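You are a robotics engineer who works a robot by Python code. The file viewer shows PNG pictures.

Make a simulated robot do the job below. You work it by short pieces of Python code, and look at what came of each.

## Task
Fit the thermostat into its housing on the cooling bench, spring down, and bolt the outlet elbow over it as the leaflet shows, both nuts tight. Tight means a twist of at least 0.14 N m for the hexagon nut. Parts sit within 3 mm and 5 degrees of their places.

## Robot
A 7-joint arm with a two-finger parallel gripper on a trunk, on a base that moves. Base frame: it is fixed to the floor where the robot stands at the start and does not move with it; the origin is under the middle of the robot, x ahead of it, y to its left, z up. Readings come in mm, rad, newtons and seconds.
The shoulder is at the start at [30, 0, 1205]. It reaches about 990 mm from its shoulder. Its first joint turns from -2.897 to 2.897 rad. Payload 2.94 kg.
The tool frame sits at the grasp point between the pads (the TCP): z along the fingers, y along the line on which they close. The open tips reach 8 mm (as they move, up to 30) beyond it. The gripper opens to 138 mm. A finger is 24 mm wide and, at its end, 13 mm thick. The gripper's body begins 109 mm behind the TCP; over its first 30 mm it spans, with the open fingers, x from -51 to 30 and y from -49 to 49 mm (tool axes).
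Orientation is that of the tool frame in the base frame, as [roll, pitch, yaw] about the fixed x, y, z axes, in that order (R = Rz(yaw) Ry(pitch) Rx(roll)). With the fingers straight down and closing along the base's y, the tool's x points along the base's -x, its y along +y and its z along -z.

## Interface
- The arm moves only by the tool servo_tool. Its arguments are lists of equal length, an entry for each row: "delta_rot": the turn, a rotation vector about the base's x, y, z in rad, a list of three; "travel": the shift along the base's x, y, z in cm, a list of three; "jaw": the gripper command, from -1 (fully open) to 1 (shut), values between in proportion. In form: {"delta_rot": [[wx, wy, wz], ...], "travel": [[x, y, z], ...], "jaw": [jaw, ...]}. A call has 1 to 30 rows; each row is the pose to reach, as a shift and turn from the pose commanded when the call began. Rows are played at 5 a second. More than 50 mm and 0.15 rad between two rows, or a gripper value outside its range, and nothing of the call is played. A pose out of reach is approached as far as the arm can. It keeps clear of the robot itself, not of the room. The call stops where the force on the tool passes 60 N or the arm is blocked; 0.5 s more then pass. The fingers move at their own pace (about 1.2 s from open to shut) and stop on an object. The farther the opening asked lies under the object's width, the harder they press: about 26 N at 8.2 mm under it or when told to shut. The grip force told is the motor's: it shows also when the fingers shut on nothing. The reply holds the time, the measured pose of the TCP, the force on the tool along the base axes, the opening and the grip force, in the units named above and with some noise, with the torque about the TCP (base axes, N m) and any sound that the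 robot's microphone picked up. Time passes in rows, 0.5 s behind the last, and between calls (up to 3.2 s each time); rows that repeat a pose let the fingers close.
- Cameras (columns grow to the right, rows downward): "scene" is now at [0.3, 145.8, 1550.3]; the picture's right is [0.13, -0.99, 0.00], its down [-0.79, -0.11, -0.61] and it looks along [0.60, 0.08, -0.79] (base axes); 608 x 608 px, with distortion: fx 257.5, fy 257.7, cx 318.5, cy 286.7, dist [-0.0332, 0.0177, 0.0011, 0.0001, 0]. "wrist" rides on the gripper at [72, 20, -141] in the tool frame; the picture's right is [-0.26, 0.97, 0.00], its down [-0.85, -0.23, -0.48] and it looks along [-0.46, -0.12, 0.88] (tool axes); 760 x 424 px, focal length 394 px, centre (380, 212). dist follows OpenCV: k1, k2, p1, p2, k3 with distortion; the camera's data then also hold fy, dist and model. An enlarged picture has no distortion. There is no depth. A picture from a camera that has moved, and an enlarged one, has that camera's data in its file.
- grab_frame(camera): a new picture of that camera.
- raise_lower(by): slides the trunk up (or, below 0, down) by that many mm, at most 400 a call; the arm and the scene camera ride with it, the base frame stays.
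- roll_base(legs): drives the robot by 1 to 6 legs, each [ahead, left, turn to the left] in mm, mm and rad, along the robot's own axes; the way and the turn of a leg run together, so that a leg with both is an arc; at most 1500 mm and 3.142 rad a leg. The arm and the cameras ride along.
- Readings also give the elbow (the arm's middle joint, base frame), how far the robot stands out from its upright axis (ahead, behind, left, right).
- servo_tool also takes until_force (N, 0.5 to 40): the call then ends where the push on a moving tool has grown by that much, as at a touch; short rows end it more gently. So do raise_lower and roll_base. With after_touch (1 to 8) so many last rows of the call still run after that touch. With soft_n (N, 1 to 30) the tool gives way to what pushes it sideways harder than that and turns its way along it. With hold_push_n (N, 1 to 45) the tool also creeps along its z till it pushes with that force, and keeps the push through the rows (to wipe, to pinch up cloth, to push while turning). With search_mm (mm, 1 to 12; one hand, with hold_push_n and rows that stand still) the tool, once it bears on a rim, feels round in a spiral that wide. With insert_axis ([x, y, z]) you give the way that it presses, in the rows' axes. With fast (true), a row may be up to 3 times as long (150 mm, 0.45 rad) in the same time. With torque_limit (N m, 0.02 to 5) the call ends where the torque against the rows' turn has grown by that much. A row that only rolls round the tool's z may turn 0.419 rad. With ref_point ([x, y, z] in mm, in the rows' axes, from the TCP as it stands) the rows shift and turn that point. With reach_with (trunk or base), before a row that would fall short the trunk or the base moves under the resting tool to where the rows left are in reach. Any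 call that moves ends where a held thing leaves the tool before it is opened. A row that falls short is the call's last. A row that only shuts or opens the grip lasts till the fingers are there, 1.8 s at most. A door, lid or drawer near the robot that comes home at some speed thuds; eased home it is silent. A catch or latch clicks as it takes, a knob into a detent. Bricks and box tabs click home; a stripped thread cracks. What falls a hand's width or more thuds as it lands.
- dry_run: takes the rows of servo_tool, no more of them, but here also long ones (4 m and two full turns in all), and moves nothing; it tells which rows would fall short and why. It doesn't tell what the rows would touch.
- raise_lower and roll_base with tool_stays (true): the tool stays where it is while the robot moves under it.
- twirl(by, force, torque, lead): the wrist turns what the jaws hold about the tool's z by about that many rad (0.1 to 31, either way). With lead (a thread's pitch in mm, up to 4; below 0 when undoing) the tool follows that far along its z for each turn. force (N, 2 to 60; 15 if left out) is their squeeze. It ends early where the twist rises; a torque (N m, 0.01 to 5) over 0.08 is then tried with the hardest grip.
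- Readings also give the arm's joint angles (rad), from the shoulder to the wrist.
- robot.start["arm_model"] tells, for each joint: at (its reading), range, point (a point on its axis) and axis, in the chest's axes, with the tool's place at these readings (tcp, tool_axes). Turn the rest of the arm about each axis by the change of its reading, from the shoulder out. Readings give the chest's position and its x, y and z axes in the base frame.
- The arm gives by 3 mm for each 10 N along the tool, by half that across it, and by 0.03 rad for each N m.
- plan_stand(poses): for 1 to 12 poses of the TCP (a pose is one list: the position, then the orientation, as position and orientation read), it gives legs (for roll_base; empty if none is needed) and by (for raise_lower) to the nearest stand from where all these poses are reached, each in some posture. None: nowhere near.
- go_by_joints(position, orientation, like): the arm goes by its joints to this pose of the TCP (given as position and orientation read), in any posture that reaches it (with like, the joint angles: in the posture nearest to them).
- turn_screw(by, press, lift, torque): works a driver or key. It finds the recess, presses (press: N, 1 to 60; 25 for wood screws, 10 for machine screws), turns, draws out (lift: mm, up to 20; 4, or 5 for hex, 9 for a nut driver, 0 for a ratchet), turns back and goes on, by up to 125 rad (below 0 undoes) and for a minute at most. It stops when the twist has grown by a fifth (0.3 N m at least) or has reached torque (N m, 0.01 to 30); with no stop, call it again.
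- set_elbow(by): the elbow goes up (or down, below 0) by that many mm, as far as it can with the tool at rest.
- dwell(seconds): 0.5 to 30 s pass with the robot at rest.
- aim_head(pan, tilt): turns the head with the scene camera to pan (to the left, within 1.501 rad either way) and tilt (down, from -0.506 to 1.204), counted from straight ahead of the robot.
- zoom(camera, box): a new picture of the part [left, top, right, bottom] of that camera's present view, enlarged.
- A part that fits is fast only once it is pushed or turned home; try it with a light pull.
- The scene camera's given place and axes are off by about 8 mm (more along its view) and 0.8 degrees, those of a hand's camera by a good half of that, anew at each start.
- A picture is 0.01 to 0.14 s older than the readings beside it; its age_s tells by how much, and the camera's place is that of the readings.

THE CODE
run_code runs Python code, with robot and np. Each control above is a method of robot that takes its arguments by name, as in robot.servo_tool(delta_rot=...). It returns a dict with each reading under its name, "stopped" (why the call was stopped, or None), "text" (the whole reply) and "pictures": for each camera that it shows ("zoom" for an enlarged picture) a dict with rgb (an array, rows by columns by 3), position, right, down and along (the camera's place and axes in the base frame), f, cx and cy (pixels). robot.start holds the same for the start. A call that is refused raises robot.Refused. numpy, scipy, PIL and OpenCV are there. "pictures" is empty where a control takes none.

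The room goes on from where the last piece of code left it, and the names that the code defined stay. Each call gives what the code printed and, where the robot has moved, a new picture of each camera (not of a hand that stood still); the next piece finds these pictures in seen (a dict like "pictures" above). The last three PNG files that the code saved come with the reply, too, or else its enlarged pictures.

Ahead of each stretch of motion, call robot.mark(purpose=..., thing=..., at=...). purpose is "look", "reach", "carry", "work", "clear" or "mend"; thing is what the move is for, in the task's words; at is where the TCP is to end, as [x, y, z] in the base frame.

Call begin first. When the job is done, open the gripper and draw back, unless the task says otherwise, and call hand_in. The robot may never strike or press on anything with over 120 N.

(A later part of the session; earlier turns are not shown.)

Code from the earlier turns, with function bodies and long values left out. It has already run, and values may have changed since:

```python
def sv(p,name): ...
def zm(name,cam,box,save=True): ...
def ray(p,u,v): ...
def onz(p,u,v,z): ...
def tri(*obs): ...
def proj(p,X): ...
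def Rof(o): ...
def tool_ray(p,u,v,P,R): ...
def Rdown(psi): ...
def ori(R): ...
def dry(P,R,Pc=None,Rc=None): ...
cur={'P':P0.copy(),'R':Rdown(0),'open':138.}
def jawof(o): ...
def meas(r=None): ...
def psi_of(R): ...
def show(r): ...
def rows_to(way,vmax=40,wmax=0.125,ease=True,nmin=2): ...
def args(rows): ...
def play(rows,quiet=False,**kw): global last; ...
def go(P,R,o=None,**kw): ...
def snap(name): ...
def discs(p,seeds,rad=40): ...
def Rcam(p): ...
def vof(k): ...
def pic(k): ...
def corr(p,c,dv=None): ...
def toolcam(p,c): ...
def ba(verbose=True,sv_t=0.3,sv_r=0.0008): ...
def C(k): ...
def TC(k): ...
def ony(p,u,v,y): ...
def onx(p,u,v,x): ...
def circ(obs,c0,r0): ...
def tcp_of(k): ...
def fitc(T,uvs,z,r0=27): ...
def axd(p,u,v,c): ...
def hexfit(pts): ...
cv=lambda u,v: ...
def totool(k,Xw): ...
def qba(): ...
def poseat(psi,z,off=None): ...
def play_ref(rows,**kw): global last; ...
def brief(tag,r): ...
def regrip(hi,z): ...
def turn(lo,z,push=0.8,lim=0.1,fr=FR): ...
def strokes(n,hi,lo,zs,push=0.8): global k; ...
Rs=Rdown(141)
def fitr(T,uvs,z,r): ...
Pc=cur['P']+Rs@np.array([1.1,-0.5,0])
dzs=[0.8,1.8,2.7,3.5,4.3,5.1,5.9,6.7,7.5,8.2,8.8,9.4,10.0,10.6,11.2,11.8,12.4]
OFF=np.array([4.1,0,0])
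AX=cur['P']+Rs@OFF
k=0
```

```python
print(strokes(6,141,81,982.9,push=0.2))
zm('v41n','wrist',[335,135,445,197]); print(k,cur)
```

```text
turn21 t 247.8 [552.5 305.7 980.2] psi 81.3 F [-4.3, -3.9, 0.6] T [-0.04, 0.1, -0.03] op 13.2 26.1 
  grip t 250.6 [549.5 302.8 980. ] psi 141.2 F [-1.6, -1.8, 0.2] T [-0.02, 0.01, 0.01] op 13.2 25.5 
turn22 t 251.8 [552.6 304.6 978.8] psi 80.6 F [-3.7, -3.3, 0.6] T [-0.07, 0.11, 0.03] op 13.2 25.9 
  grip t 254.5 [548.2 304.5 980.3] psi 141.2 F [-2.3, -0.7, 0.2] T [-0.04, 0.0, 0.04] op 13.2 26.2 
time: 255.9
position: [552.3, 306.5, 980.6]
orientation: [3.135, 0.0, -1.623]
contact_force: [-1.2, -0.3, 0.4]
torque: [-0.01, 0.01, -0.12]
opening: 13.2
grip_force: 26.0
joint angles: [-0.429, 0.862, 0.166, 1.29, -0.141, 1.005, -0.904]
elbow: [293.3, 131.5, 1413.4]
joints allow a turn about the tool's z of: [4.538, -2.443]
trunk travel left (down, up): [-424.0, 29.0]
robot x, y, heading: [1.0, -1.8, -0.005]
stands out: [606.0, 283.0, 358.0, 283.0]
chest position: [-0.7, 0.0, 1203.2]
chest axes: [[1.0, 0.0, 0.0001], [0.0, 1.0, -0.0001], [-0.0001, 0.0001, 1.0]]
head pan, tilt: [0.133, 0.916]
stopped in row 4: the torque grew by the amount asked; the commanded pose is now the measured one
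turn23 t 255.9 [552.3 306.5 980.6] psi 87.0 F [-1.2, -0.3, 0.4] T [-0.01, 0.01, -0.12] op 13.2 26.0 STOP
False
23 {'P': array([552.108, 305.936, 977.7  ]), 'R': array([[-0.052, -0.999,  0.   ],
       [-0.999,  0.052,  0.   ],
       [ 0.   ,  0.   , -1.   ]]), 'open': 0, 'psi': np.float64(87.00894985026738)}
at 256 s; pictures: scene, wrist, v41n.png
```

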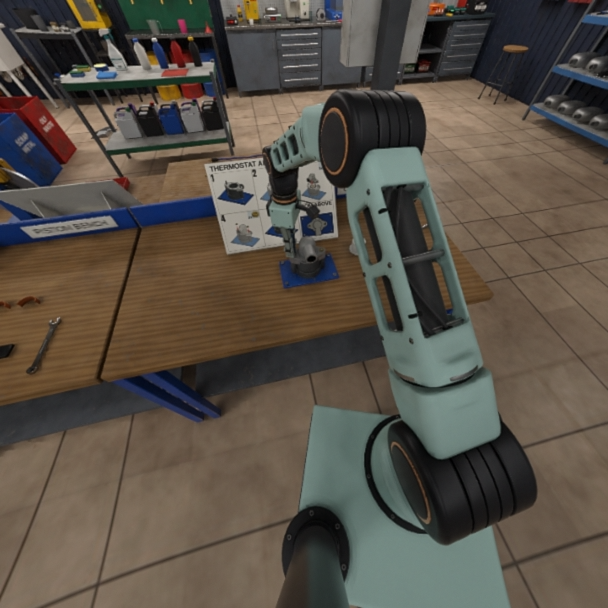

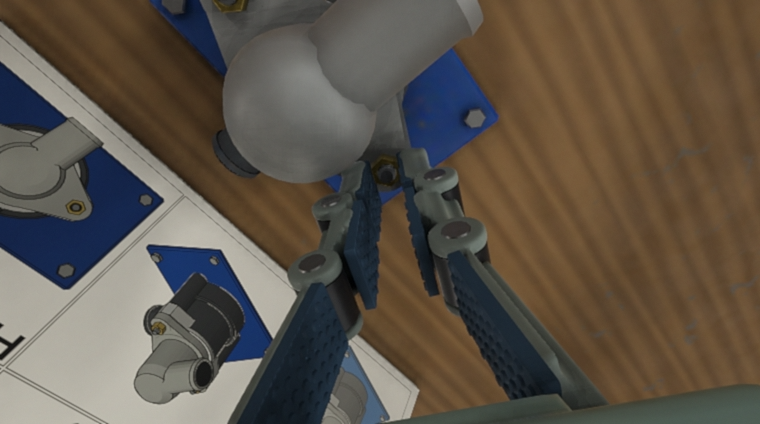

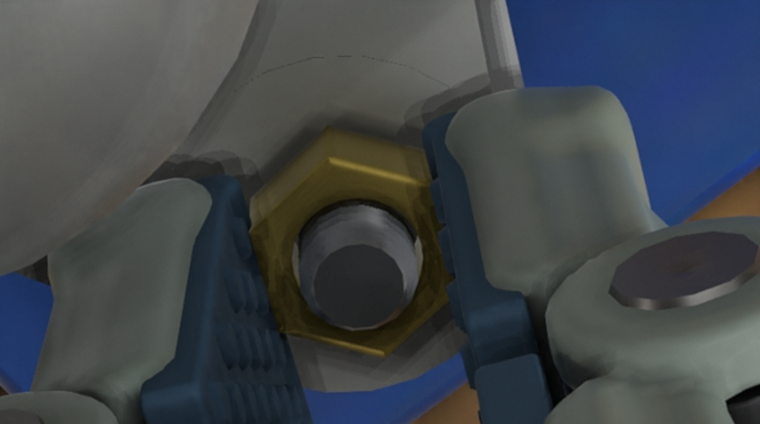

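```python
p0=cur['psi']; zc=cur['P'][2]
r=play_ref([(p0-1.5*i,zc,0) for i in range(1,7)]); brief('tight',r)
zm('v42n','wrist',[335,135,445,197]);
```

```text
tight t 257.9 [553.5 306.1 980.3] psi 78.9 F [-0.1, 1.1, 0.0] T [0.02, 0.04, 0.13] op 13.2 26.2
at 258 s; pictures: scene, wrist, v42n.png
```

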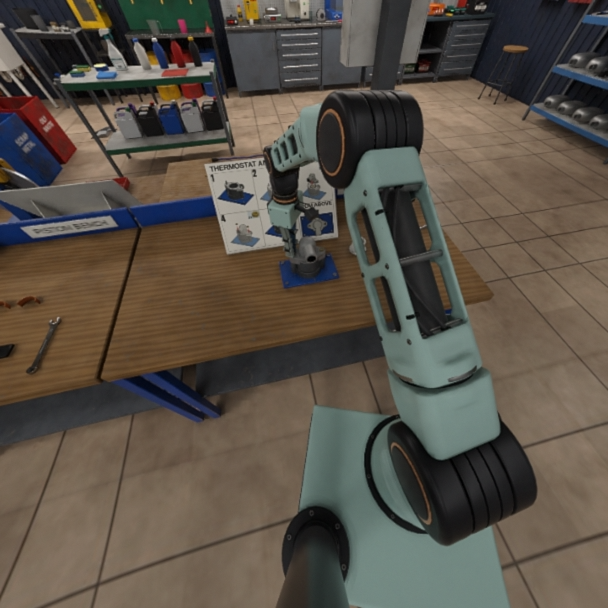

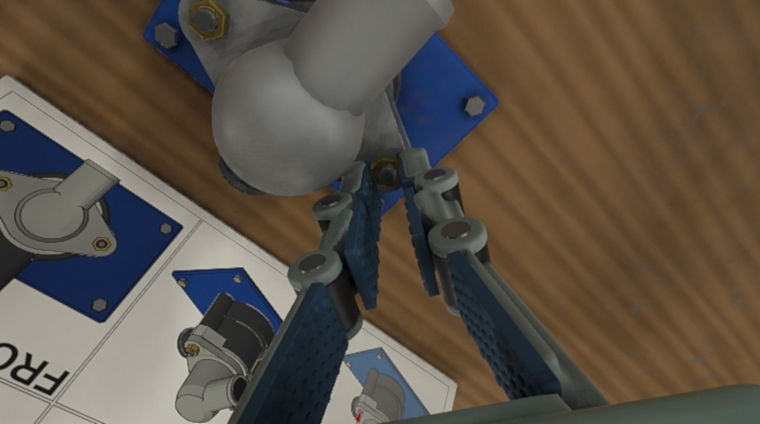

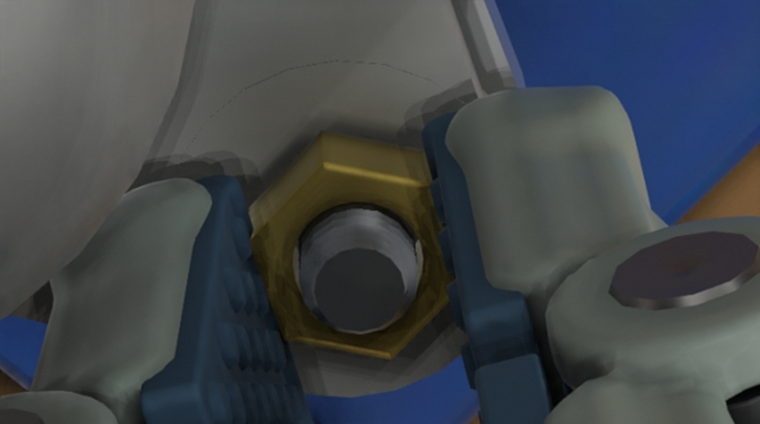

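```python
def nutang(k,uvs,z=23.8):
    T=TC(k); hp=np.array([onz(T,*uv,z) for uv in uvs]); c=(hp[0]+hp[1])/2; d=hp[:,:2]-c[:2]
    return c,np.degrees(np.angle(np.exp(6j*np.arctan2(d[:,1],d[:,0])).sum())/6)
c,a=nutang('v42n',[(323,162),(391,358),(284,340)]); print(c,a)
cur['psi']=78.0
psn=78.9-a+60; print(psn)
zc=cur['P'][2]
r=regrip(psn-0.5,zc-0.6); brief('grip',r)
zm('v43n','wrist',[335,135,445,197])
p0=cur['psi']
r=play_ref([(p0-1.6*i,zc-0.6,0) for i in range(1,11)],torque_limit=0.35); brief('nip',r)
zm('v44n','wrist',[335,135,445,197]);
```

```text
[ 4.562  0.014 23.8  ] -3.064597478346007
141.964597478346
grip t 260.1 [549.4 303.7 980.1] psi 141.8 F [1.5, 1.4, -0.1] T [0.02, -0.03, 0.06] op 13.2 25.5 
nip t 263.8 [550.  303.3 979.4] psi 126.1 F [-2.5, -1.9, -0.4] T [-0.05, 0.03, 0.18] op 13.5 25.6
at 264 s; pictures: scene, wrist, v43n.png, v44n.png
```

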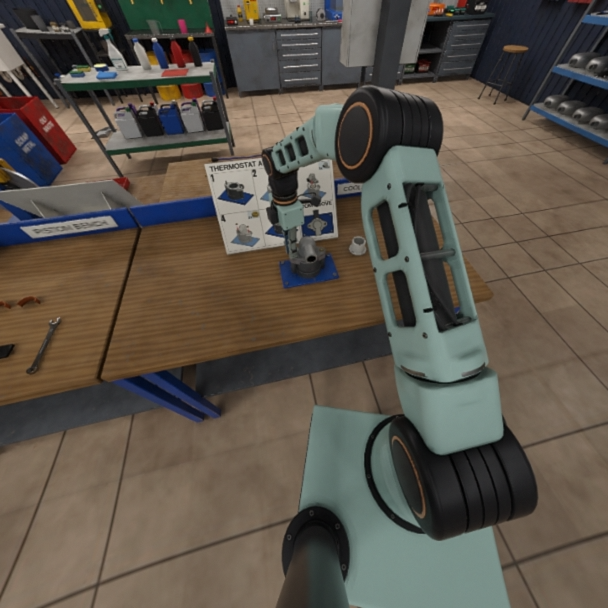

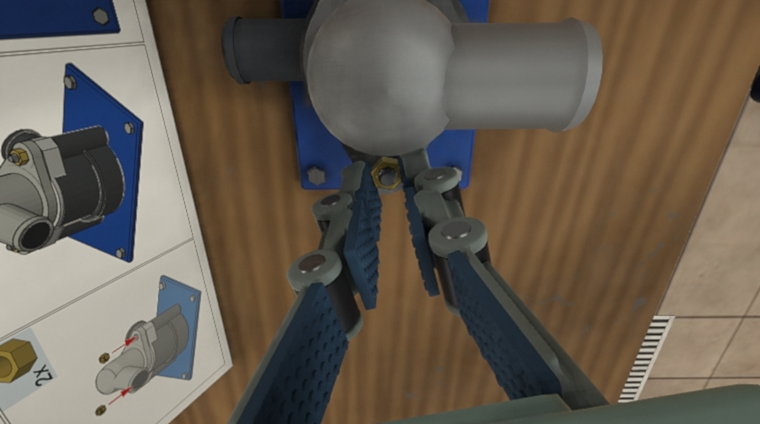

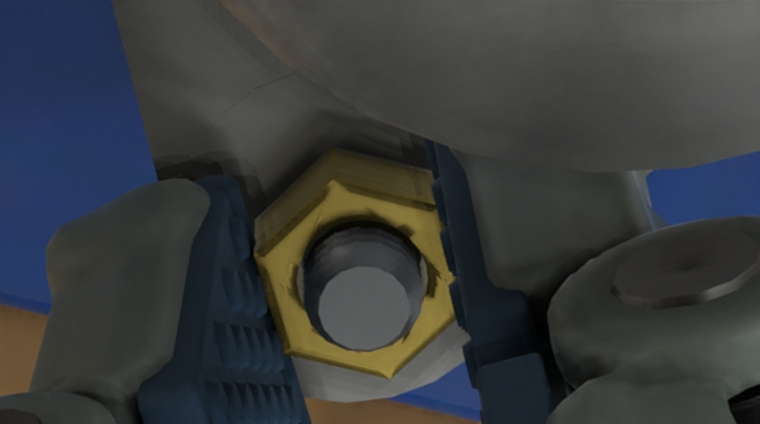

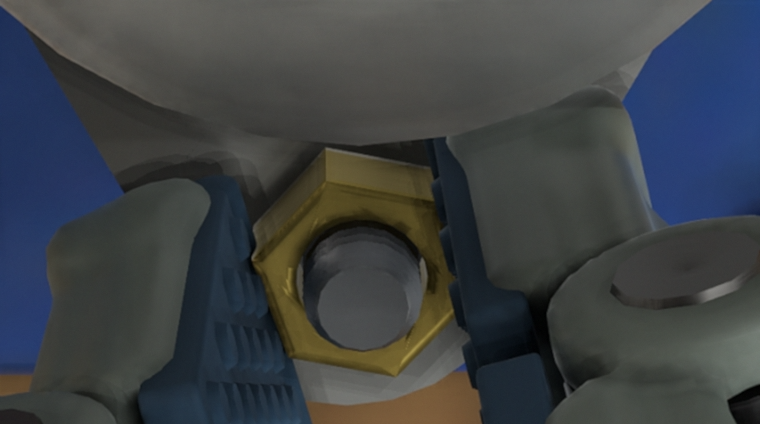

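```python
c,a=nutang('v44n',[(325,180),(397,376),(289,357),(252,264)]); print(c,a,'flats',126.1-a)
p0=cur['psi']; zc=cur['P'][2]
r=play_ref([(p0-2.0*i,zc,0) for i in range(1,7)],torque_limit=0.25); brief('nip',r)
zm('v45n','wrist',[335,135,445,197]);
```

```text
[ 3.24  -0.063 23.8  ] -4.247512436348577 flats 130.34751243634858
nip t 265.3 [551.3 304.7 979.6] psi 114.5 F [-2.3, -3.3, 1.0] T [-0.1, 0.11, 0.15] op 14.3 25.9
at 265 s; pictures: scene, wrist, v45n.png
```

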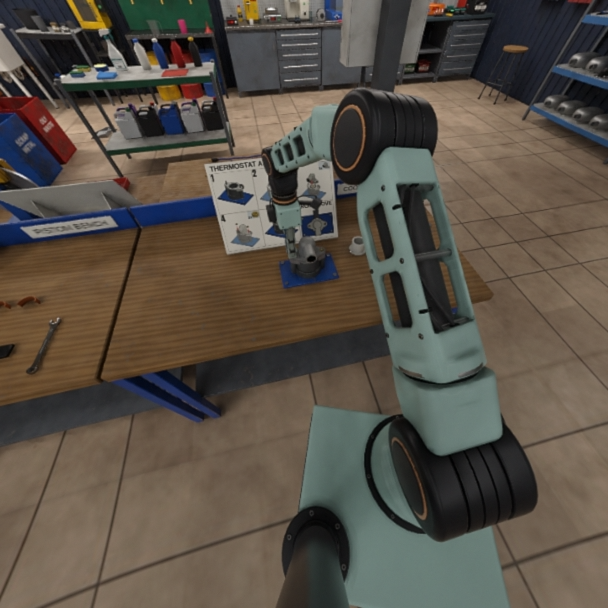

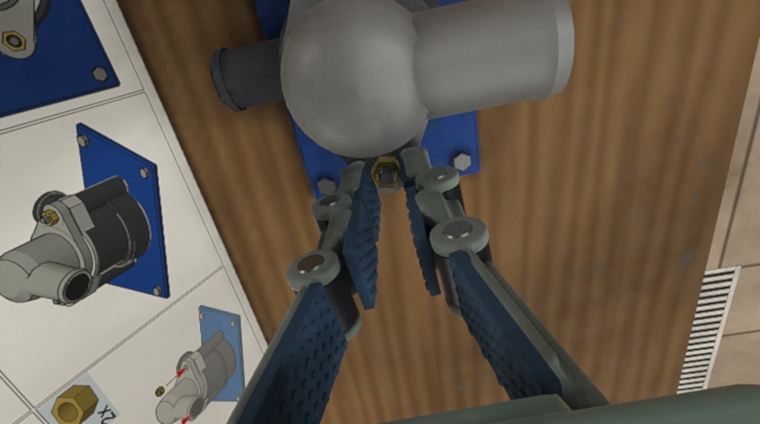

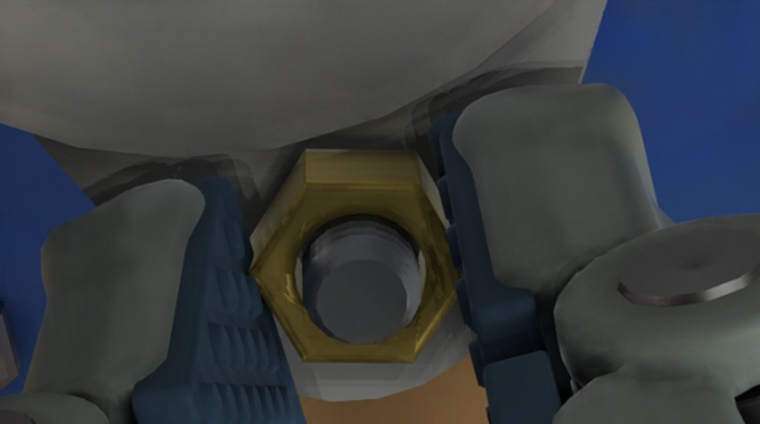

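```python
c,a=nutang('v45n',[(305,183),(414,362),(303,360),(250,275),(420,184)]); psn=114.5-a; print(c,a,'flats',psn)
cur['psi']=114.5
zc=cur['P'][2]; p0=cur['psi']
r=play_ref([(p0,zc,20),(psn,zc,20),(psn,zc,20),(psn,zc,0)]); brief('grip',r)
zm('v46n','wrist',[335,135,445,197])
r=play_ref([(psn-2.0*i,zc,0) for i in range(1,9)],torque_limit=0.22); brief('nip',r)
zm('v47n','wrist',[335,135,445,197]);
```

```text
[ 3.666 -0.035 23.8  ] -14.059842320471065 flats 128.55984232047106
grip t 266.9 [550.1 305.  978.3] psi 128.1 F [-1.5, -2.1, 0.4] T [0.0, 0.04, 0.05] op 13.0 25.5 
time: 267.9
position: [550.0, 305.3, 978.3]
orientation: [3.129, -0.002, -0.944]
contact_force: [-0.1, -1.0, 0.0]
torque: [-0.02, 0.02, 0.09]
opening: 13.0
grip_force: 25.7
joint angles: [-0.34, 0.88, 0.325, 1.297, -0.295, 1.023, -1.489]
elbow: [306.0, 110.1, 1407.2]
joints allow a turn about the tool's z of: [5.236, -1.745]
trunk travel left (down, up): [-424.0, 29.0]
robot x, y, heading: [1.0, -1.8, -0.005]
stands out: [607.0, 283.0, 358.0, 283.0]
chest position: [-0.6, -0.2, 1203.3]
chest axes: [[1.0, 0.0, 0.0], [0.0, 1.0, 0.0001], [0.0, -0.0001, 1.0]]
head pan, tilt: [0.133, 0.916]
stopped in row 3: the torque grew by the amount asked; the commanded pose is now the measured one
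nip t 267.9 [550.  305.3 978.3] psi 125.9 F [-0.1, -1.0, 0.0] T [-0.02, 0.02, 0.09] op 13.0 25.7 STOP
at 268 s; pictures: scene, wrist, v46n.png, v47n.png
```

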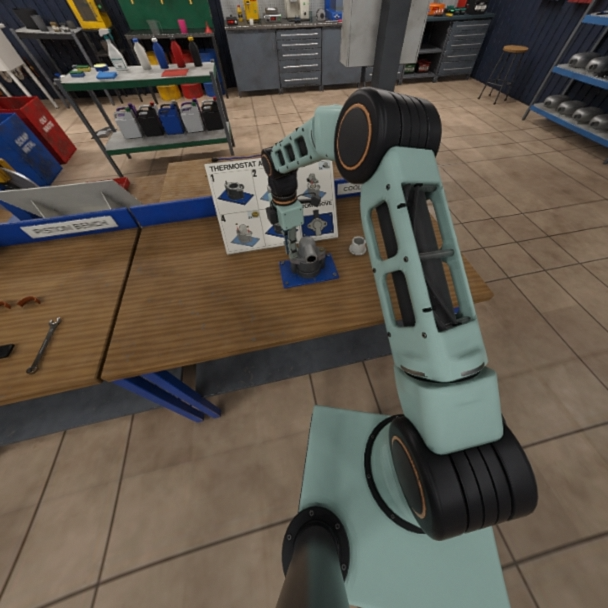

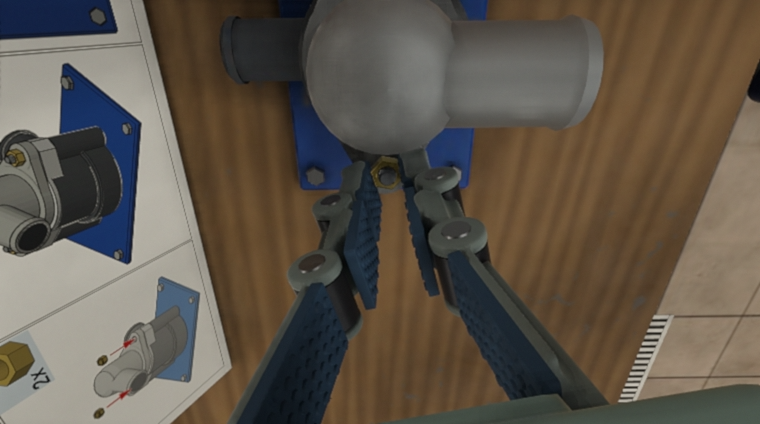

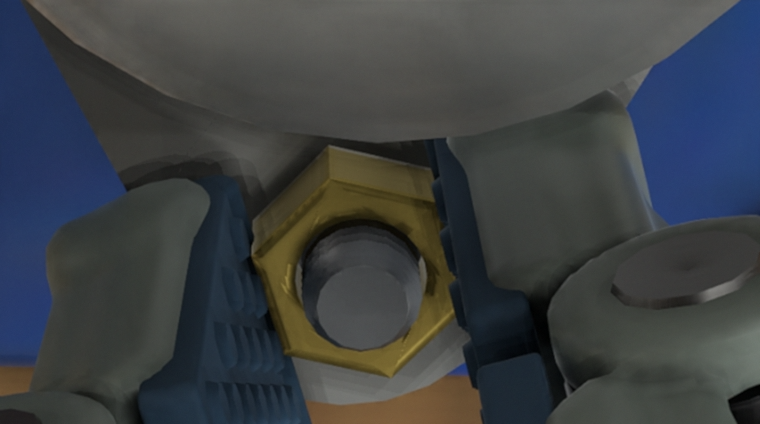

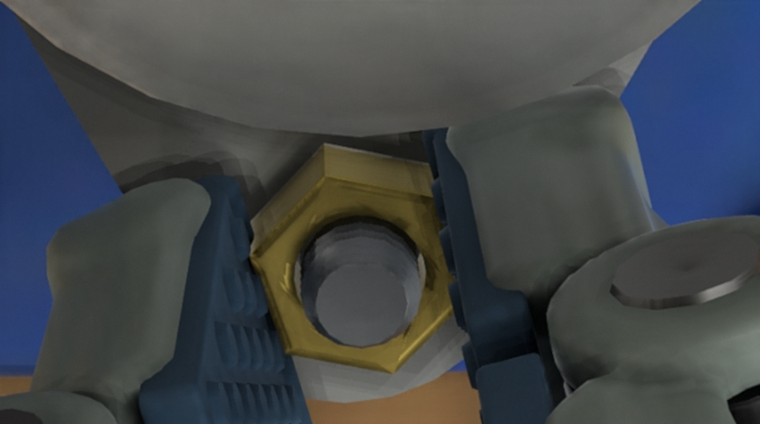

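```python
cur['P']=np.array([550.0,304.8,978.6]); cur['R']=meas()[1]
robot.mark(purpose='clear',thing='second nut',at=[549,308,1045])
Pc=cur['P'].copy(); Rc=cur['R'].copy()
AX=np.array([586.72,213.09,983]); OFF=np.array([-4.65,0,0])
Pt,Rt=poseat(105,998)
rows=[(Pc,Rc,21),(Pc+[0,0,6],Rc,21),(Pc+[-0.5,1.5,20],Rdown(125),21),(Pc+[-1,3,42],Rdown(123),21),(Pc+[0,0,64],Rdown(121),21)]
r=play(rows)
zm('s48','scene',[280,232,340,292]); snap('v48')
robot.mark(purpose='reach',thing='first nut',at=[float(Pt[0]),float(Pt[1]),978])
rows=[(np.array(p),Rdown(ps),21) for p,ps in (([554,294,1048],119),([564,270,1050],115),([576,240,1050],110),([585,217,1046],107),(Pt+[0,0,36],105),(Pt+[0,0,18],105),(Pt+[0,0,5],105),(Pt,105))]
r=play(rows)
snap('v49'); print(tcp_of('v49')[0],Pt); zm('v49n','wrist',[335,140,445,202])
```

```text
t 269.4 P [ 547.9  305.3 1042.9] psi 121.04 zax [ 0.005  0.003 -1.   ] F [0.4, -0.2, 0.5] T [-0.03, -0.04, -0.02] open 20.4 grip 0.0 stop None q [-0.337, 0.778, 0.33, 1.285, -0.257, 1.115, -1.424]
t 271.4 P [586.9 209.1 996.7] psi 104.83 zax [ 0.003 -0.    -1.   ] F [-0.5, 0.3, -0.3] T [0.01, -0.03, 0.02] open 20.4 grip 0.3 stop None q [-0.202, 0.812, 0.255, 1.347, -0.218, 1.007, -1.333]
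[586.833 208.846 997.376] [587.924 208.598 998.   ]
at 271 s; pictures: scene, wrist, s48.png, v49n.png
```

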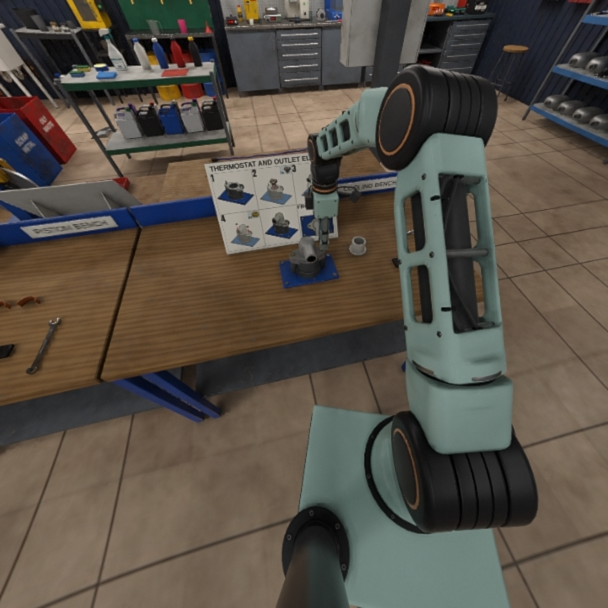

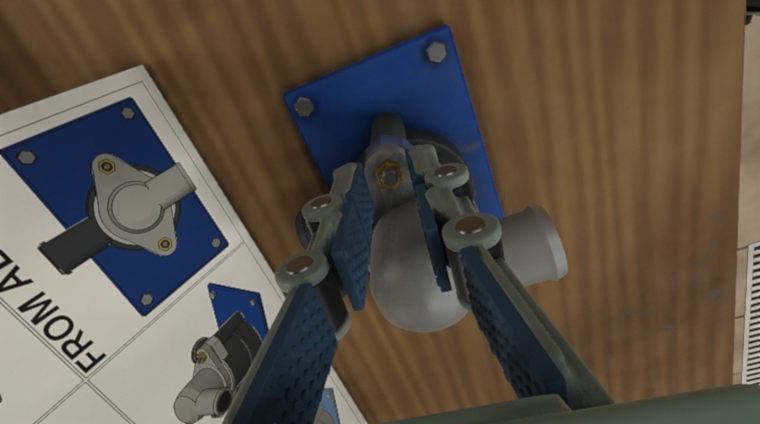

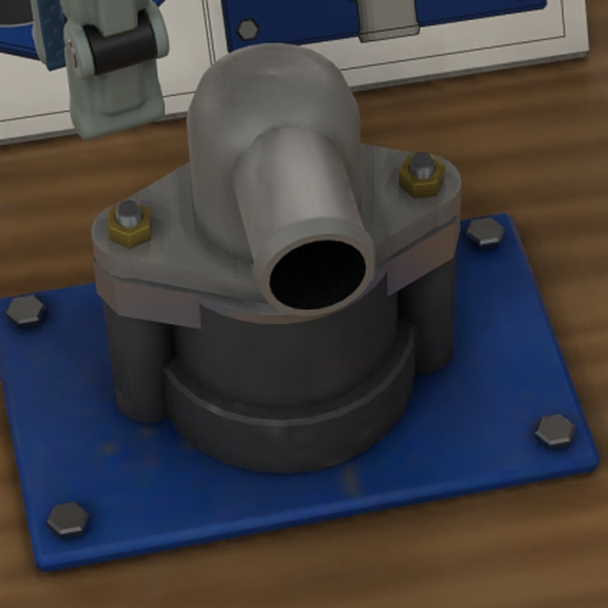

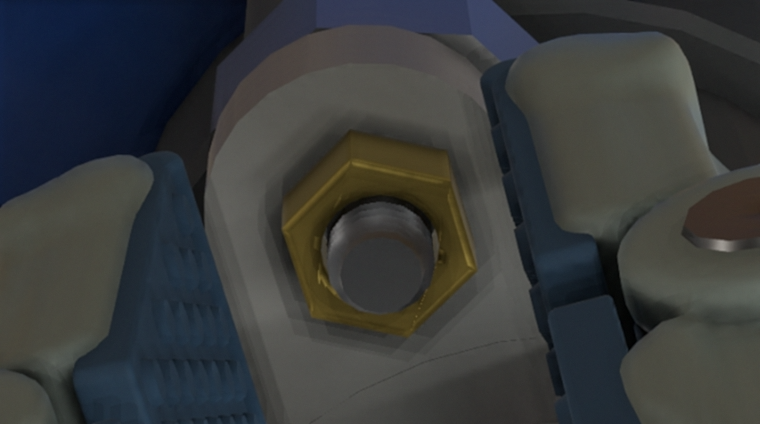

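```python
c,a=nutang('v49n',[(350,160),(411,336),(309,317),(282,230),(452,180),(478,268)],z=43); print(c,a)
psn=104.9-a; Rt=Rdown(psn)
Pg=cur['P']+Rdown(105)@np.array([c[0]+4.65,c[1],19.0])
r=play([(Pg+[0,0,dz],Rt,21) for dz in (14,8,3,0.8,0)]+[(Pg,Rt,21),(Pg,Rt,0)]); 
cur['psi']=psn; AX=cur['P']+Rt@OFF
zm('v50n','wrist',[335,152,445,214])
robot.mark(purpose='work',thing='first nut',at=[float(x) for x in Pg])
if 12.5<r['opening']<13.8 and abs(r['contact_force'][2])<3:
    r=play_ref([(psn-2.0*i,Pg[2],0) for i in range(1,9)],torque_limit=0.22); brief('nip',r)
    zm('v51n','wrist',[335,152,445,214])
```

```text
[-5.295 -0.63  43.   ] -2.2061056532657966
t 273.2 P [587.2 209.1 979. ] psi 106.83 zax [ 0.001 -0.001 -1.   ] F [-2.0, -1.3, 0.7] T [0.01, 0.05, 0.01] open 13.1 grip 25.8 stop None q [-0.201, 0.845, 0.258, 1.349, -0.232, 0.979, -1.361]
time: 274.3
position: [587.0, 208.8, 979.0]
orientation: [-3.141, 0.0, -1.318]
contact_force: [-1.4, -0.6, -0.5]
torque: [0.02, 0.01, 0.06]
opening: 13.1
grip_force: 26.1
joint angles: [-0.206, 0.84, 0.248, 1.354, -0.225, 0.974, -1.323]
elbow: [312.3, 67.5, 1421.6]
joints allow a turn about the tool's z of: [5.061, -2.094]
trunk travel left (down, up): [-424.0, 29.0]
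robot x, y, heading: [1.0, -1.8, -0.005]
stands out: [640.0, 283.0, 283.0, 283.0]
chest position: [-0.6, -0.1, 1203.3]
chest axes: [[1.0, 0.0, 0.0001], [0.0, 1.0, 0.0], [-0.0001, 0.0, 1.0]]
head pan, tilt: [0.133, 0.916]
stopped in row 3: the torque grew by the amount asked; the commanded pose is now the measured one
nip t 274.3 [587.  208.8 979. ] psi 104.5 F [-1.4, -0.6, -0.5] T [0.02, 0.01, 0.06] op 13.1 26.1 STOP
at 274 s; pictures: scene, wrist, v50n.png, v51n.png
```

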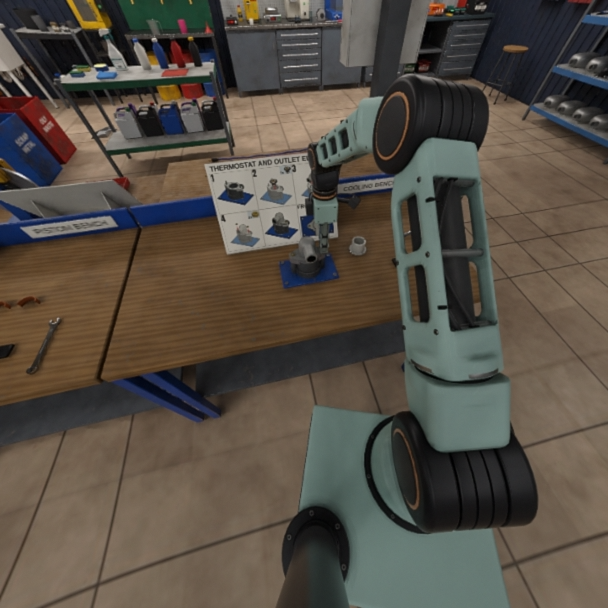

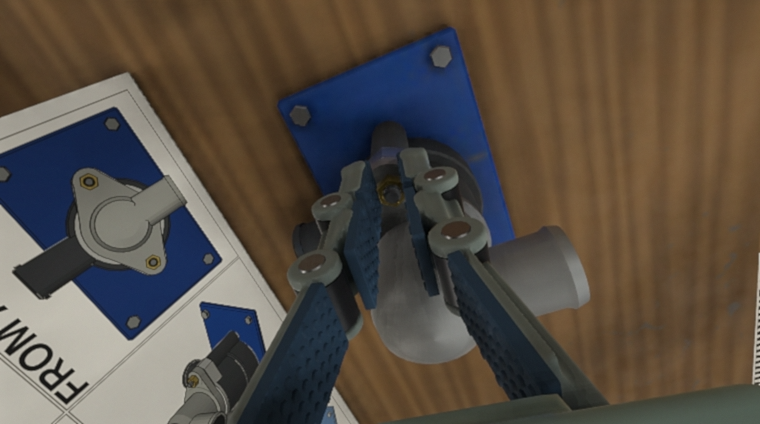

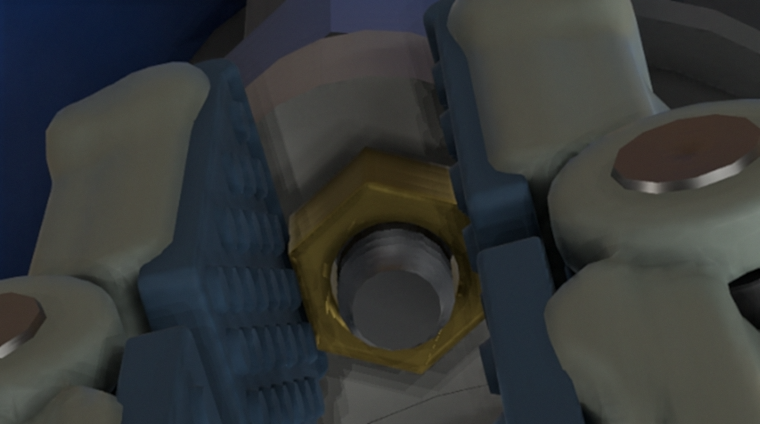

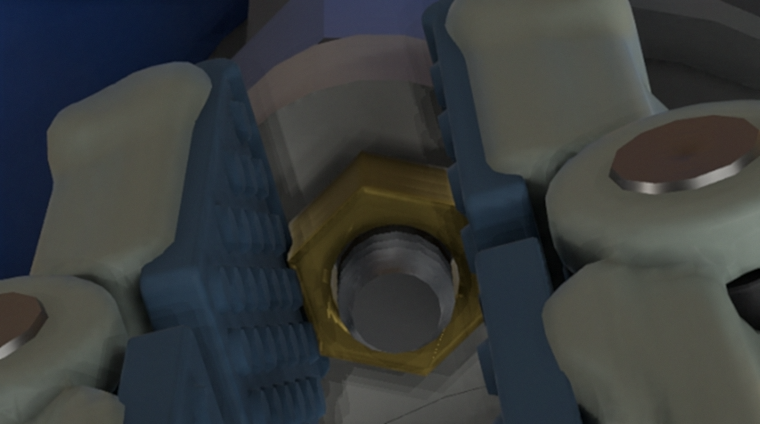

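```python
cur['P']=np.array([587.6,208.8,978.8]); cur['R']=Rdown(104.5)
robot.mark(purpose='clear',thing='first nut',at=[540,90,1120])
Pc=cur['P'].copy(); Rc=cur['R'].copy()
rows=[(Pc,Rc,21),(Pc+[0,0,6],Rc,21),(Pc+[1,-3,20],Rc,22),(Pc+[2,-10,42],Rc,30),(Pc+[-2,-26,68],Rc,55),(Pc+[-12,-50,94],Rc,85),(Pc+[-26,-78,116],Rc,115),(Pc+[-38,-102,131],Rc,138),(Pc+[-45,-114,138],Rc,138),(Pc+[-47,-118,141],Rc,138)]
r=play(rows)
zm('f1','scene',[275,225,345,295]); zm('f2','scene',[200,190,450,330]); zm('f3','wrist',[200,150,560,424])
```

```text
t 276.8 P [ 539.9   89.5 1119.6] psi 104.25 zax [ 0.009  0.003 -1.   ] F [-0.2, -0.9, -0.4] T [0.01, 0.0, 0.01] open 137.7 grip 0.0 stop None q [0.04, 0.459, 0.286, 1.58, -0.138, 1.115, -1.539]
at 277 s; pictures: scene, wrist, f1.png, f2.png, f3.png
```

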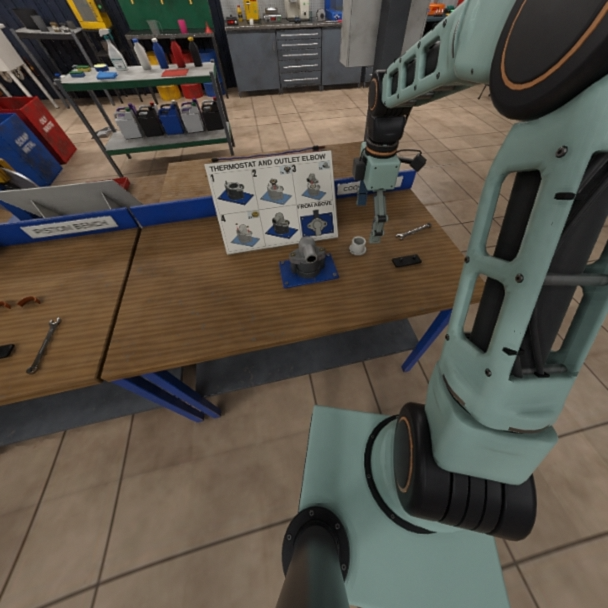

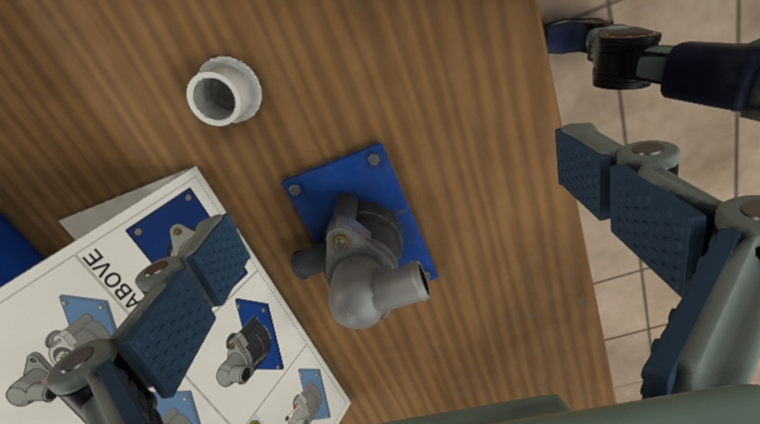

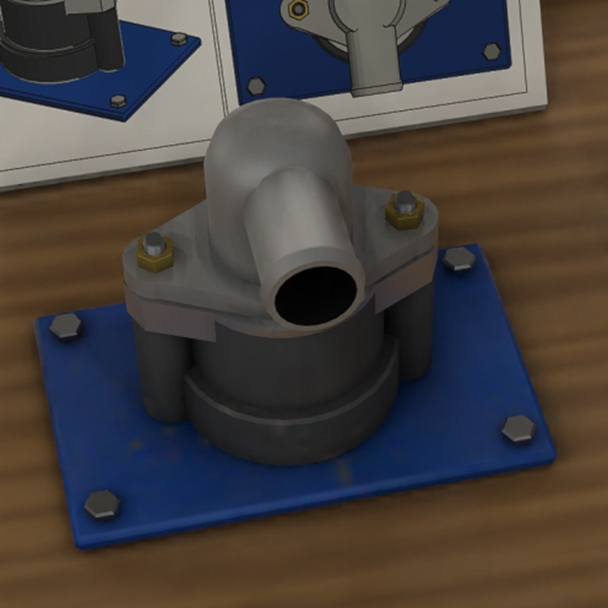

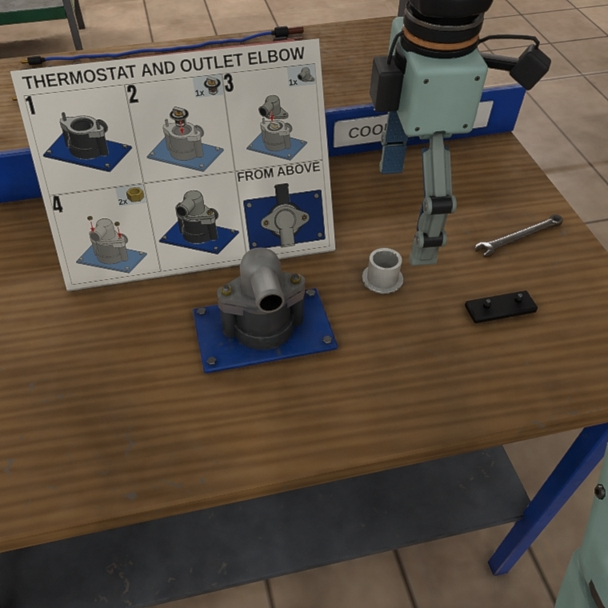

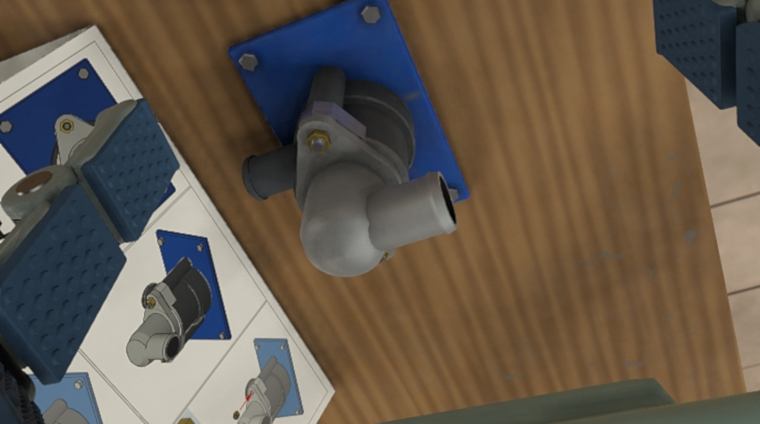

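Request:
hand_in()

```text
Handed in.
```

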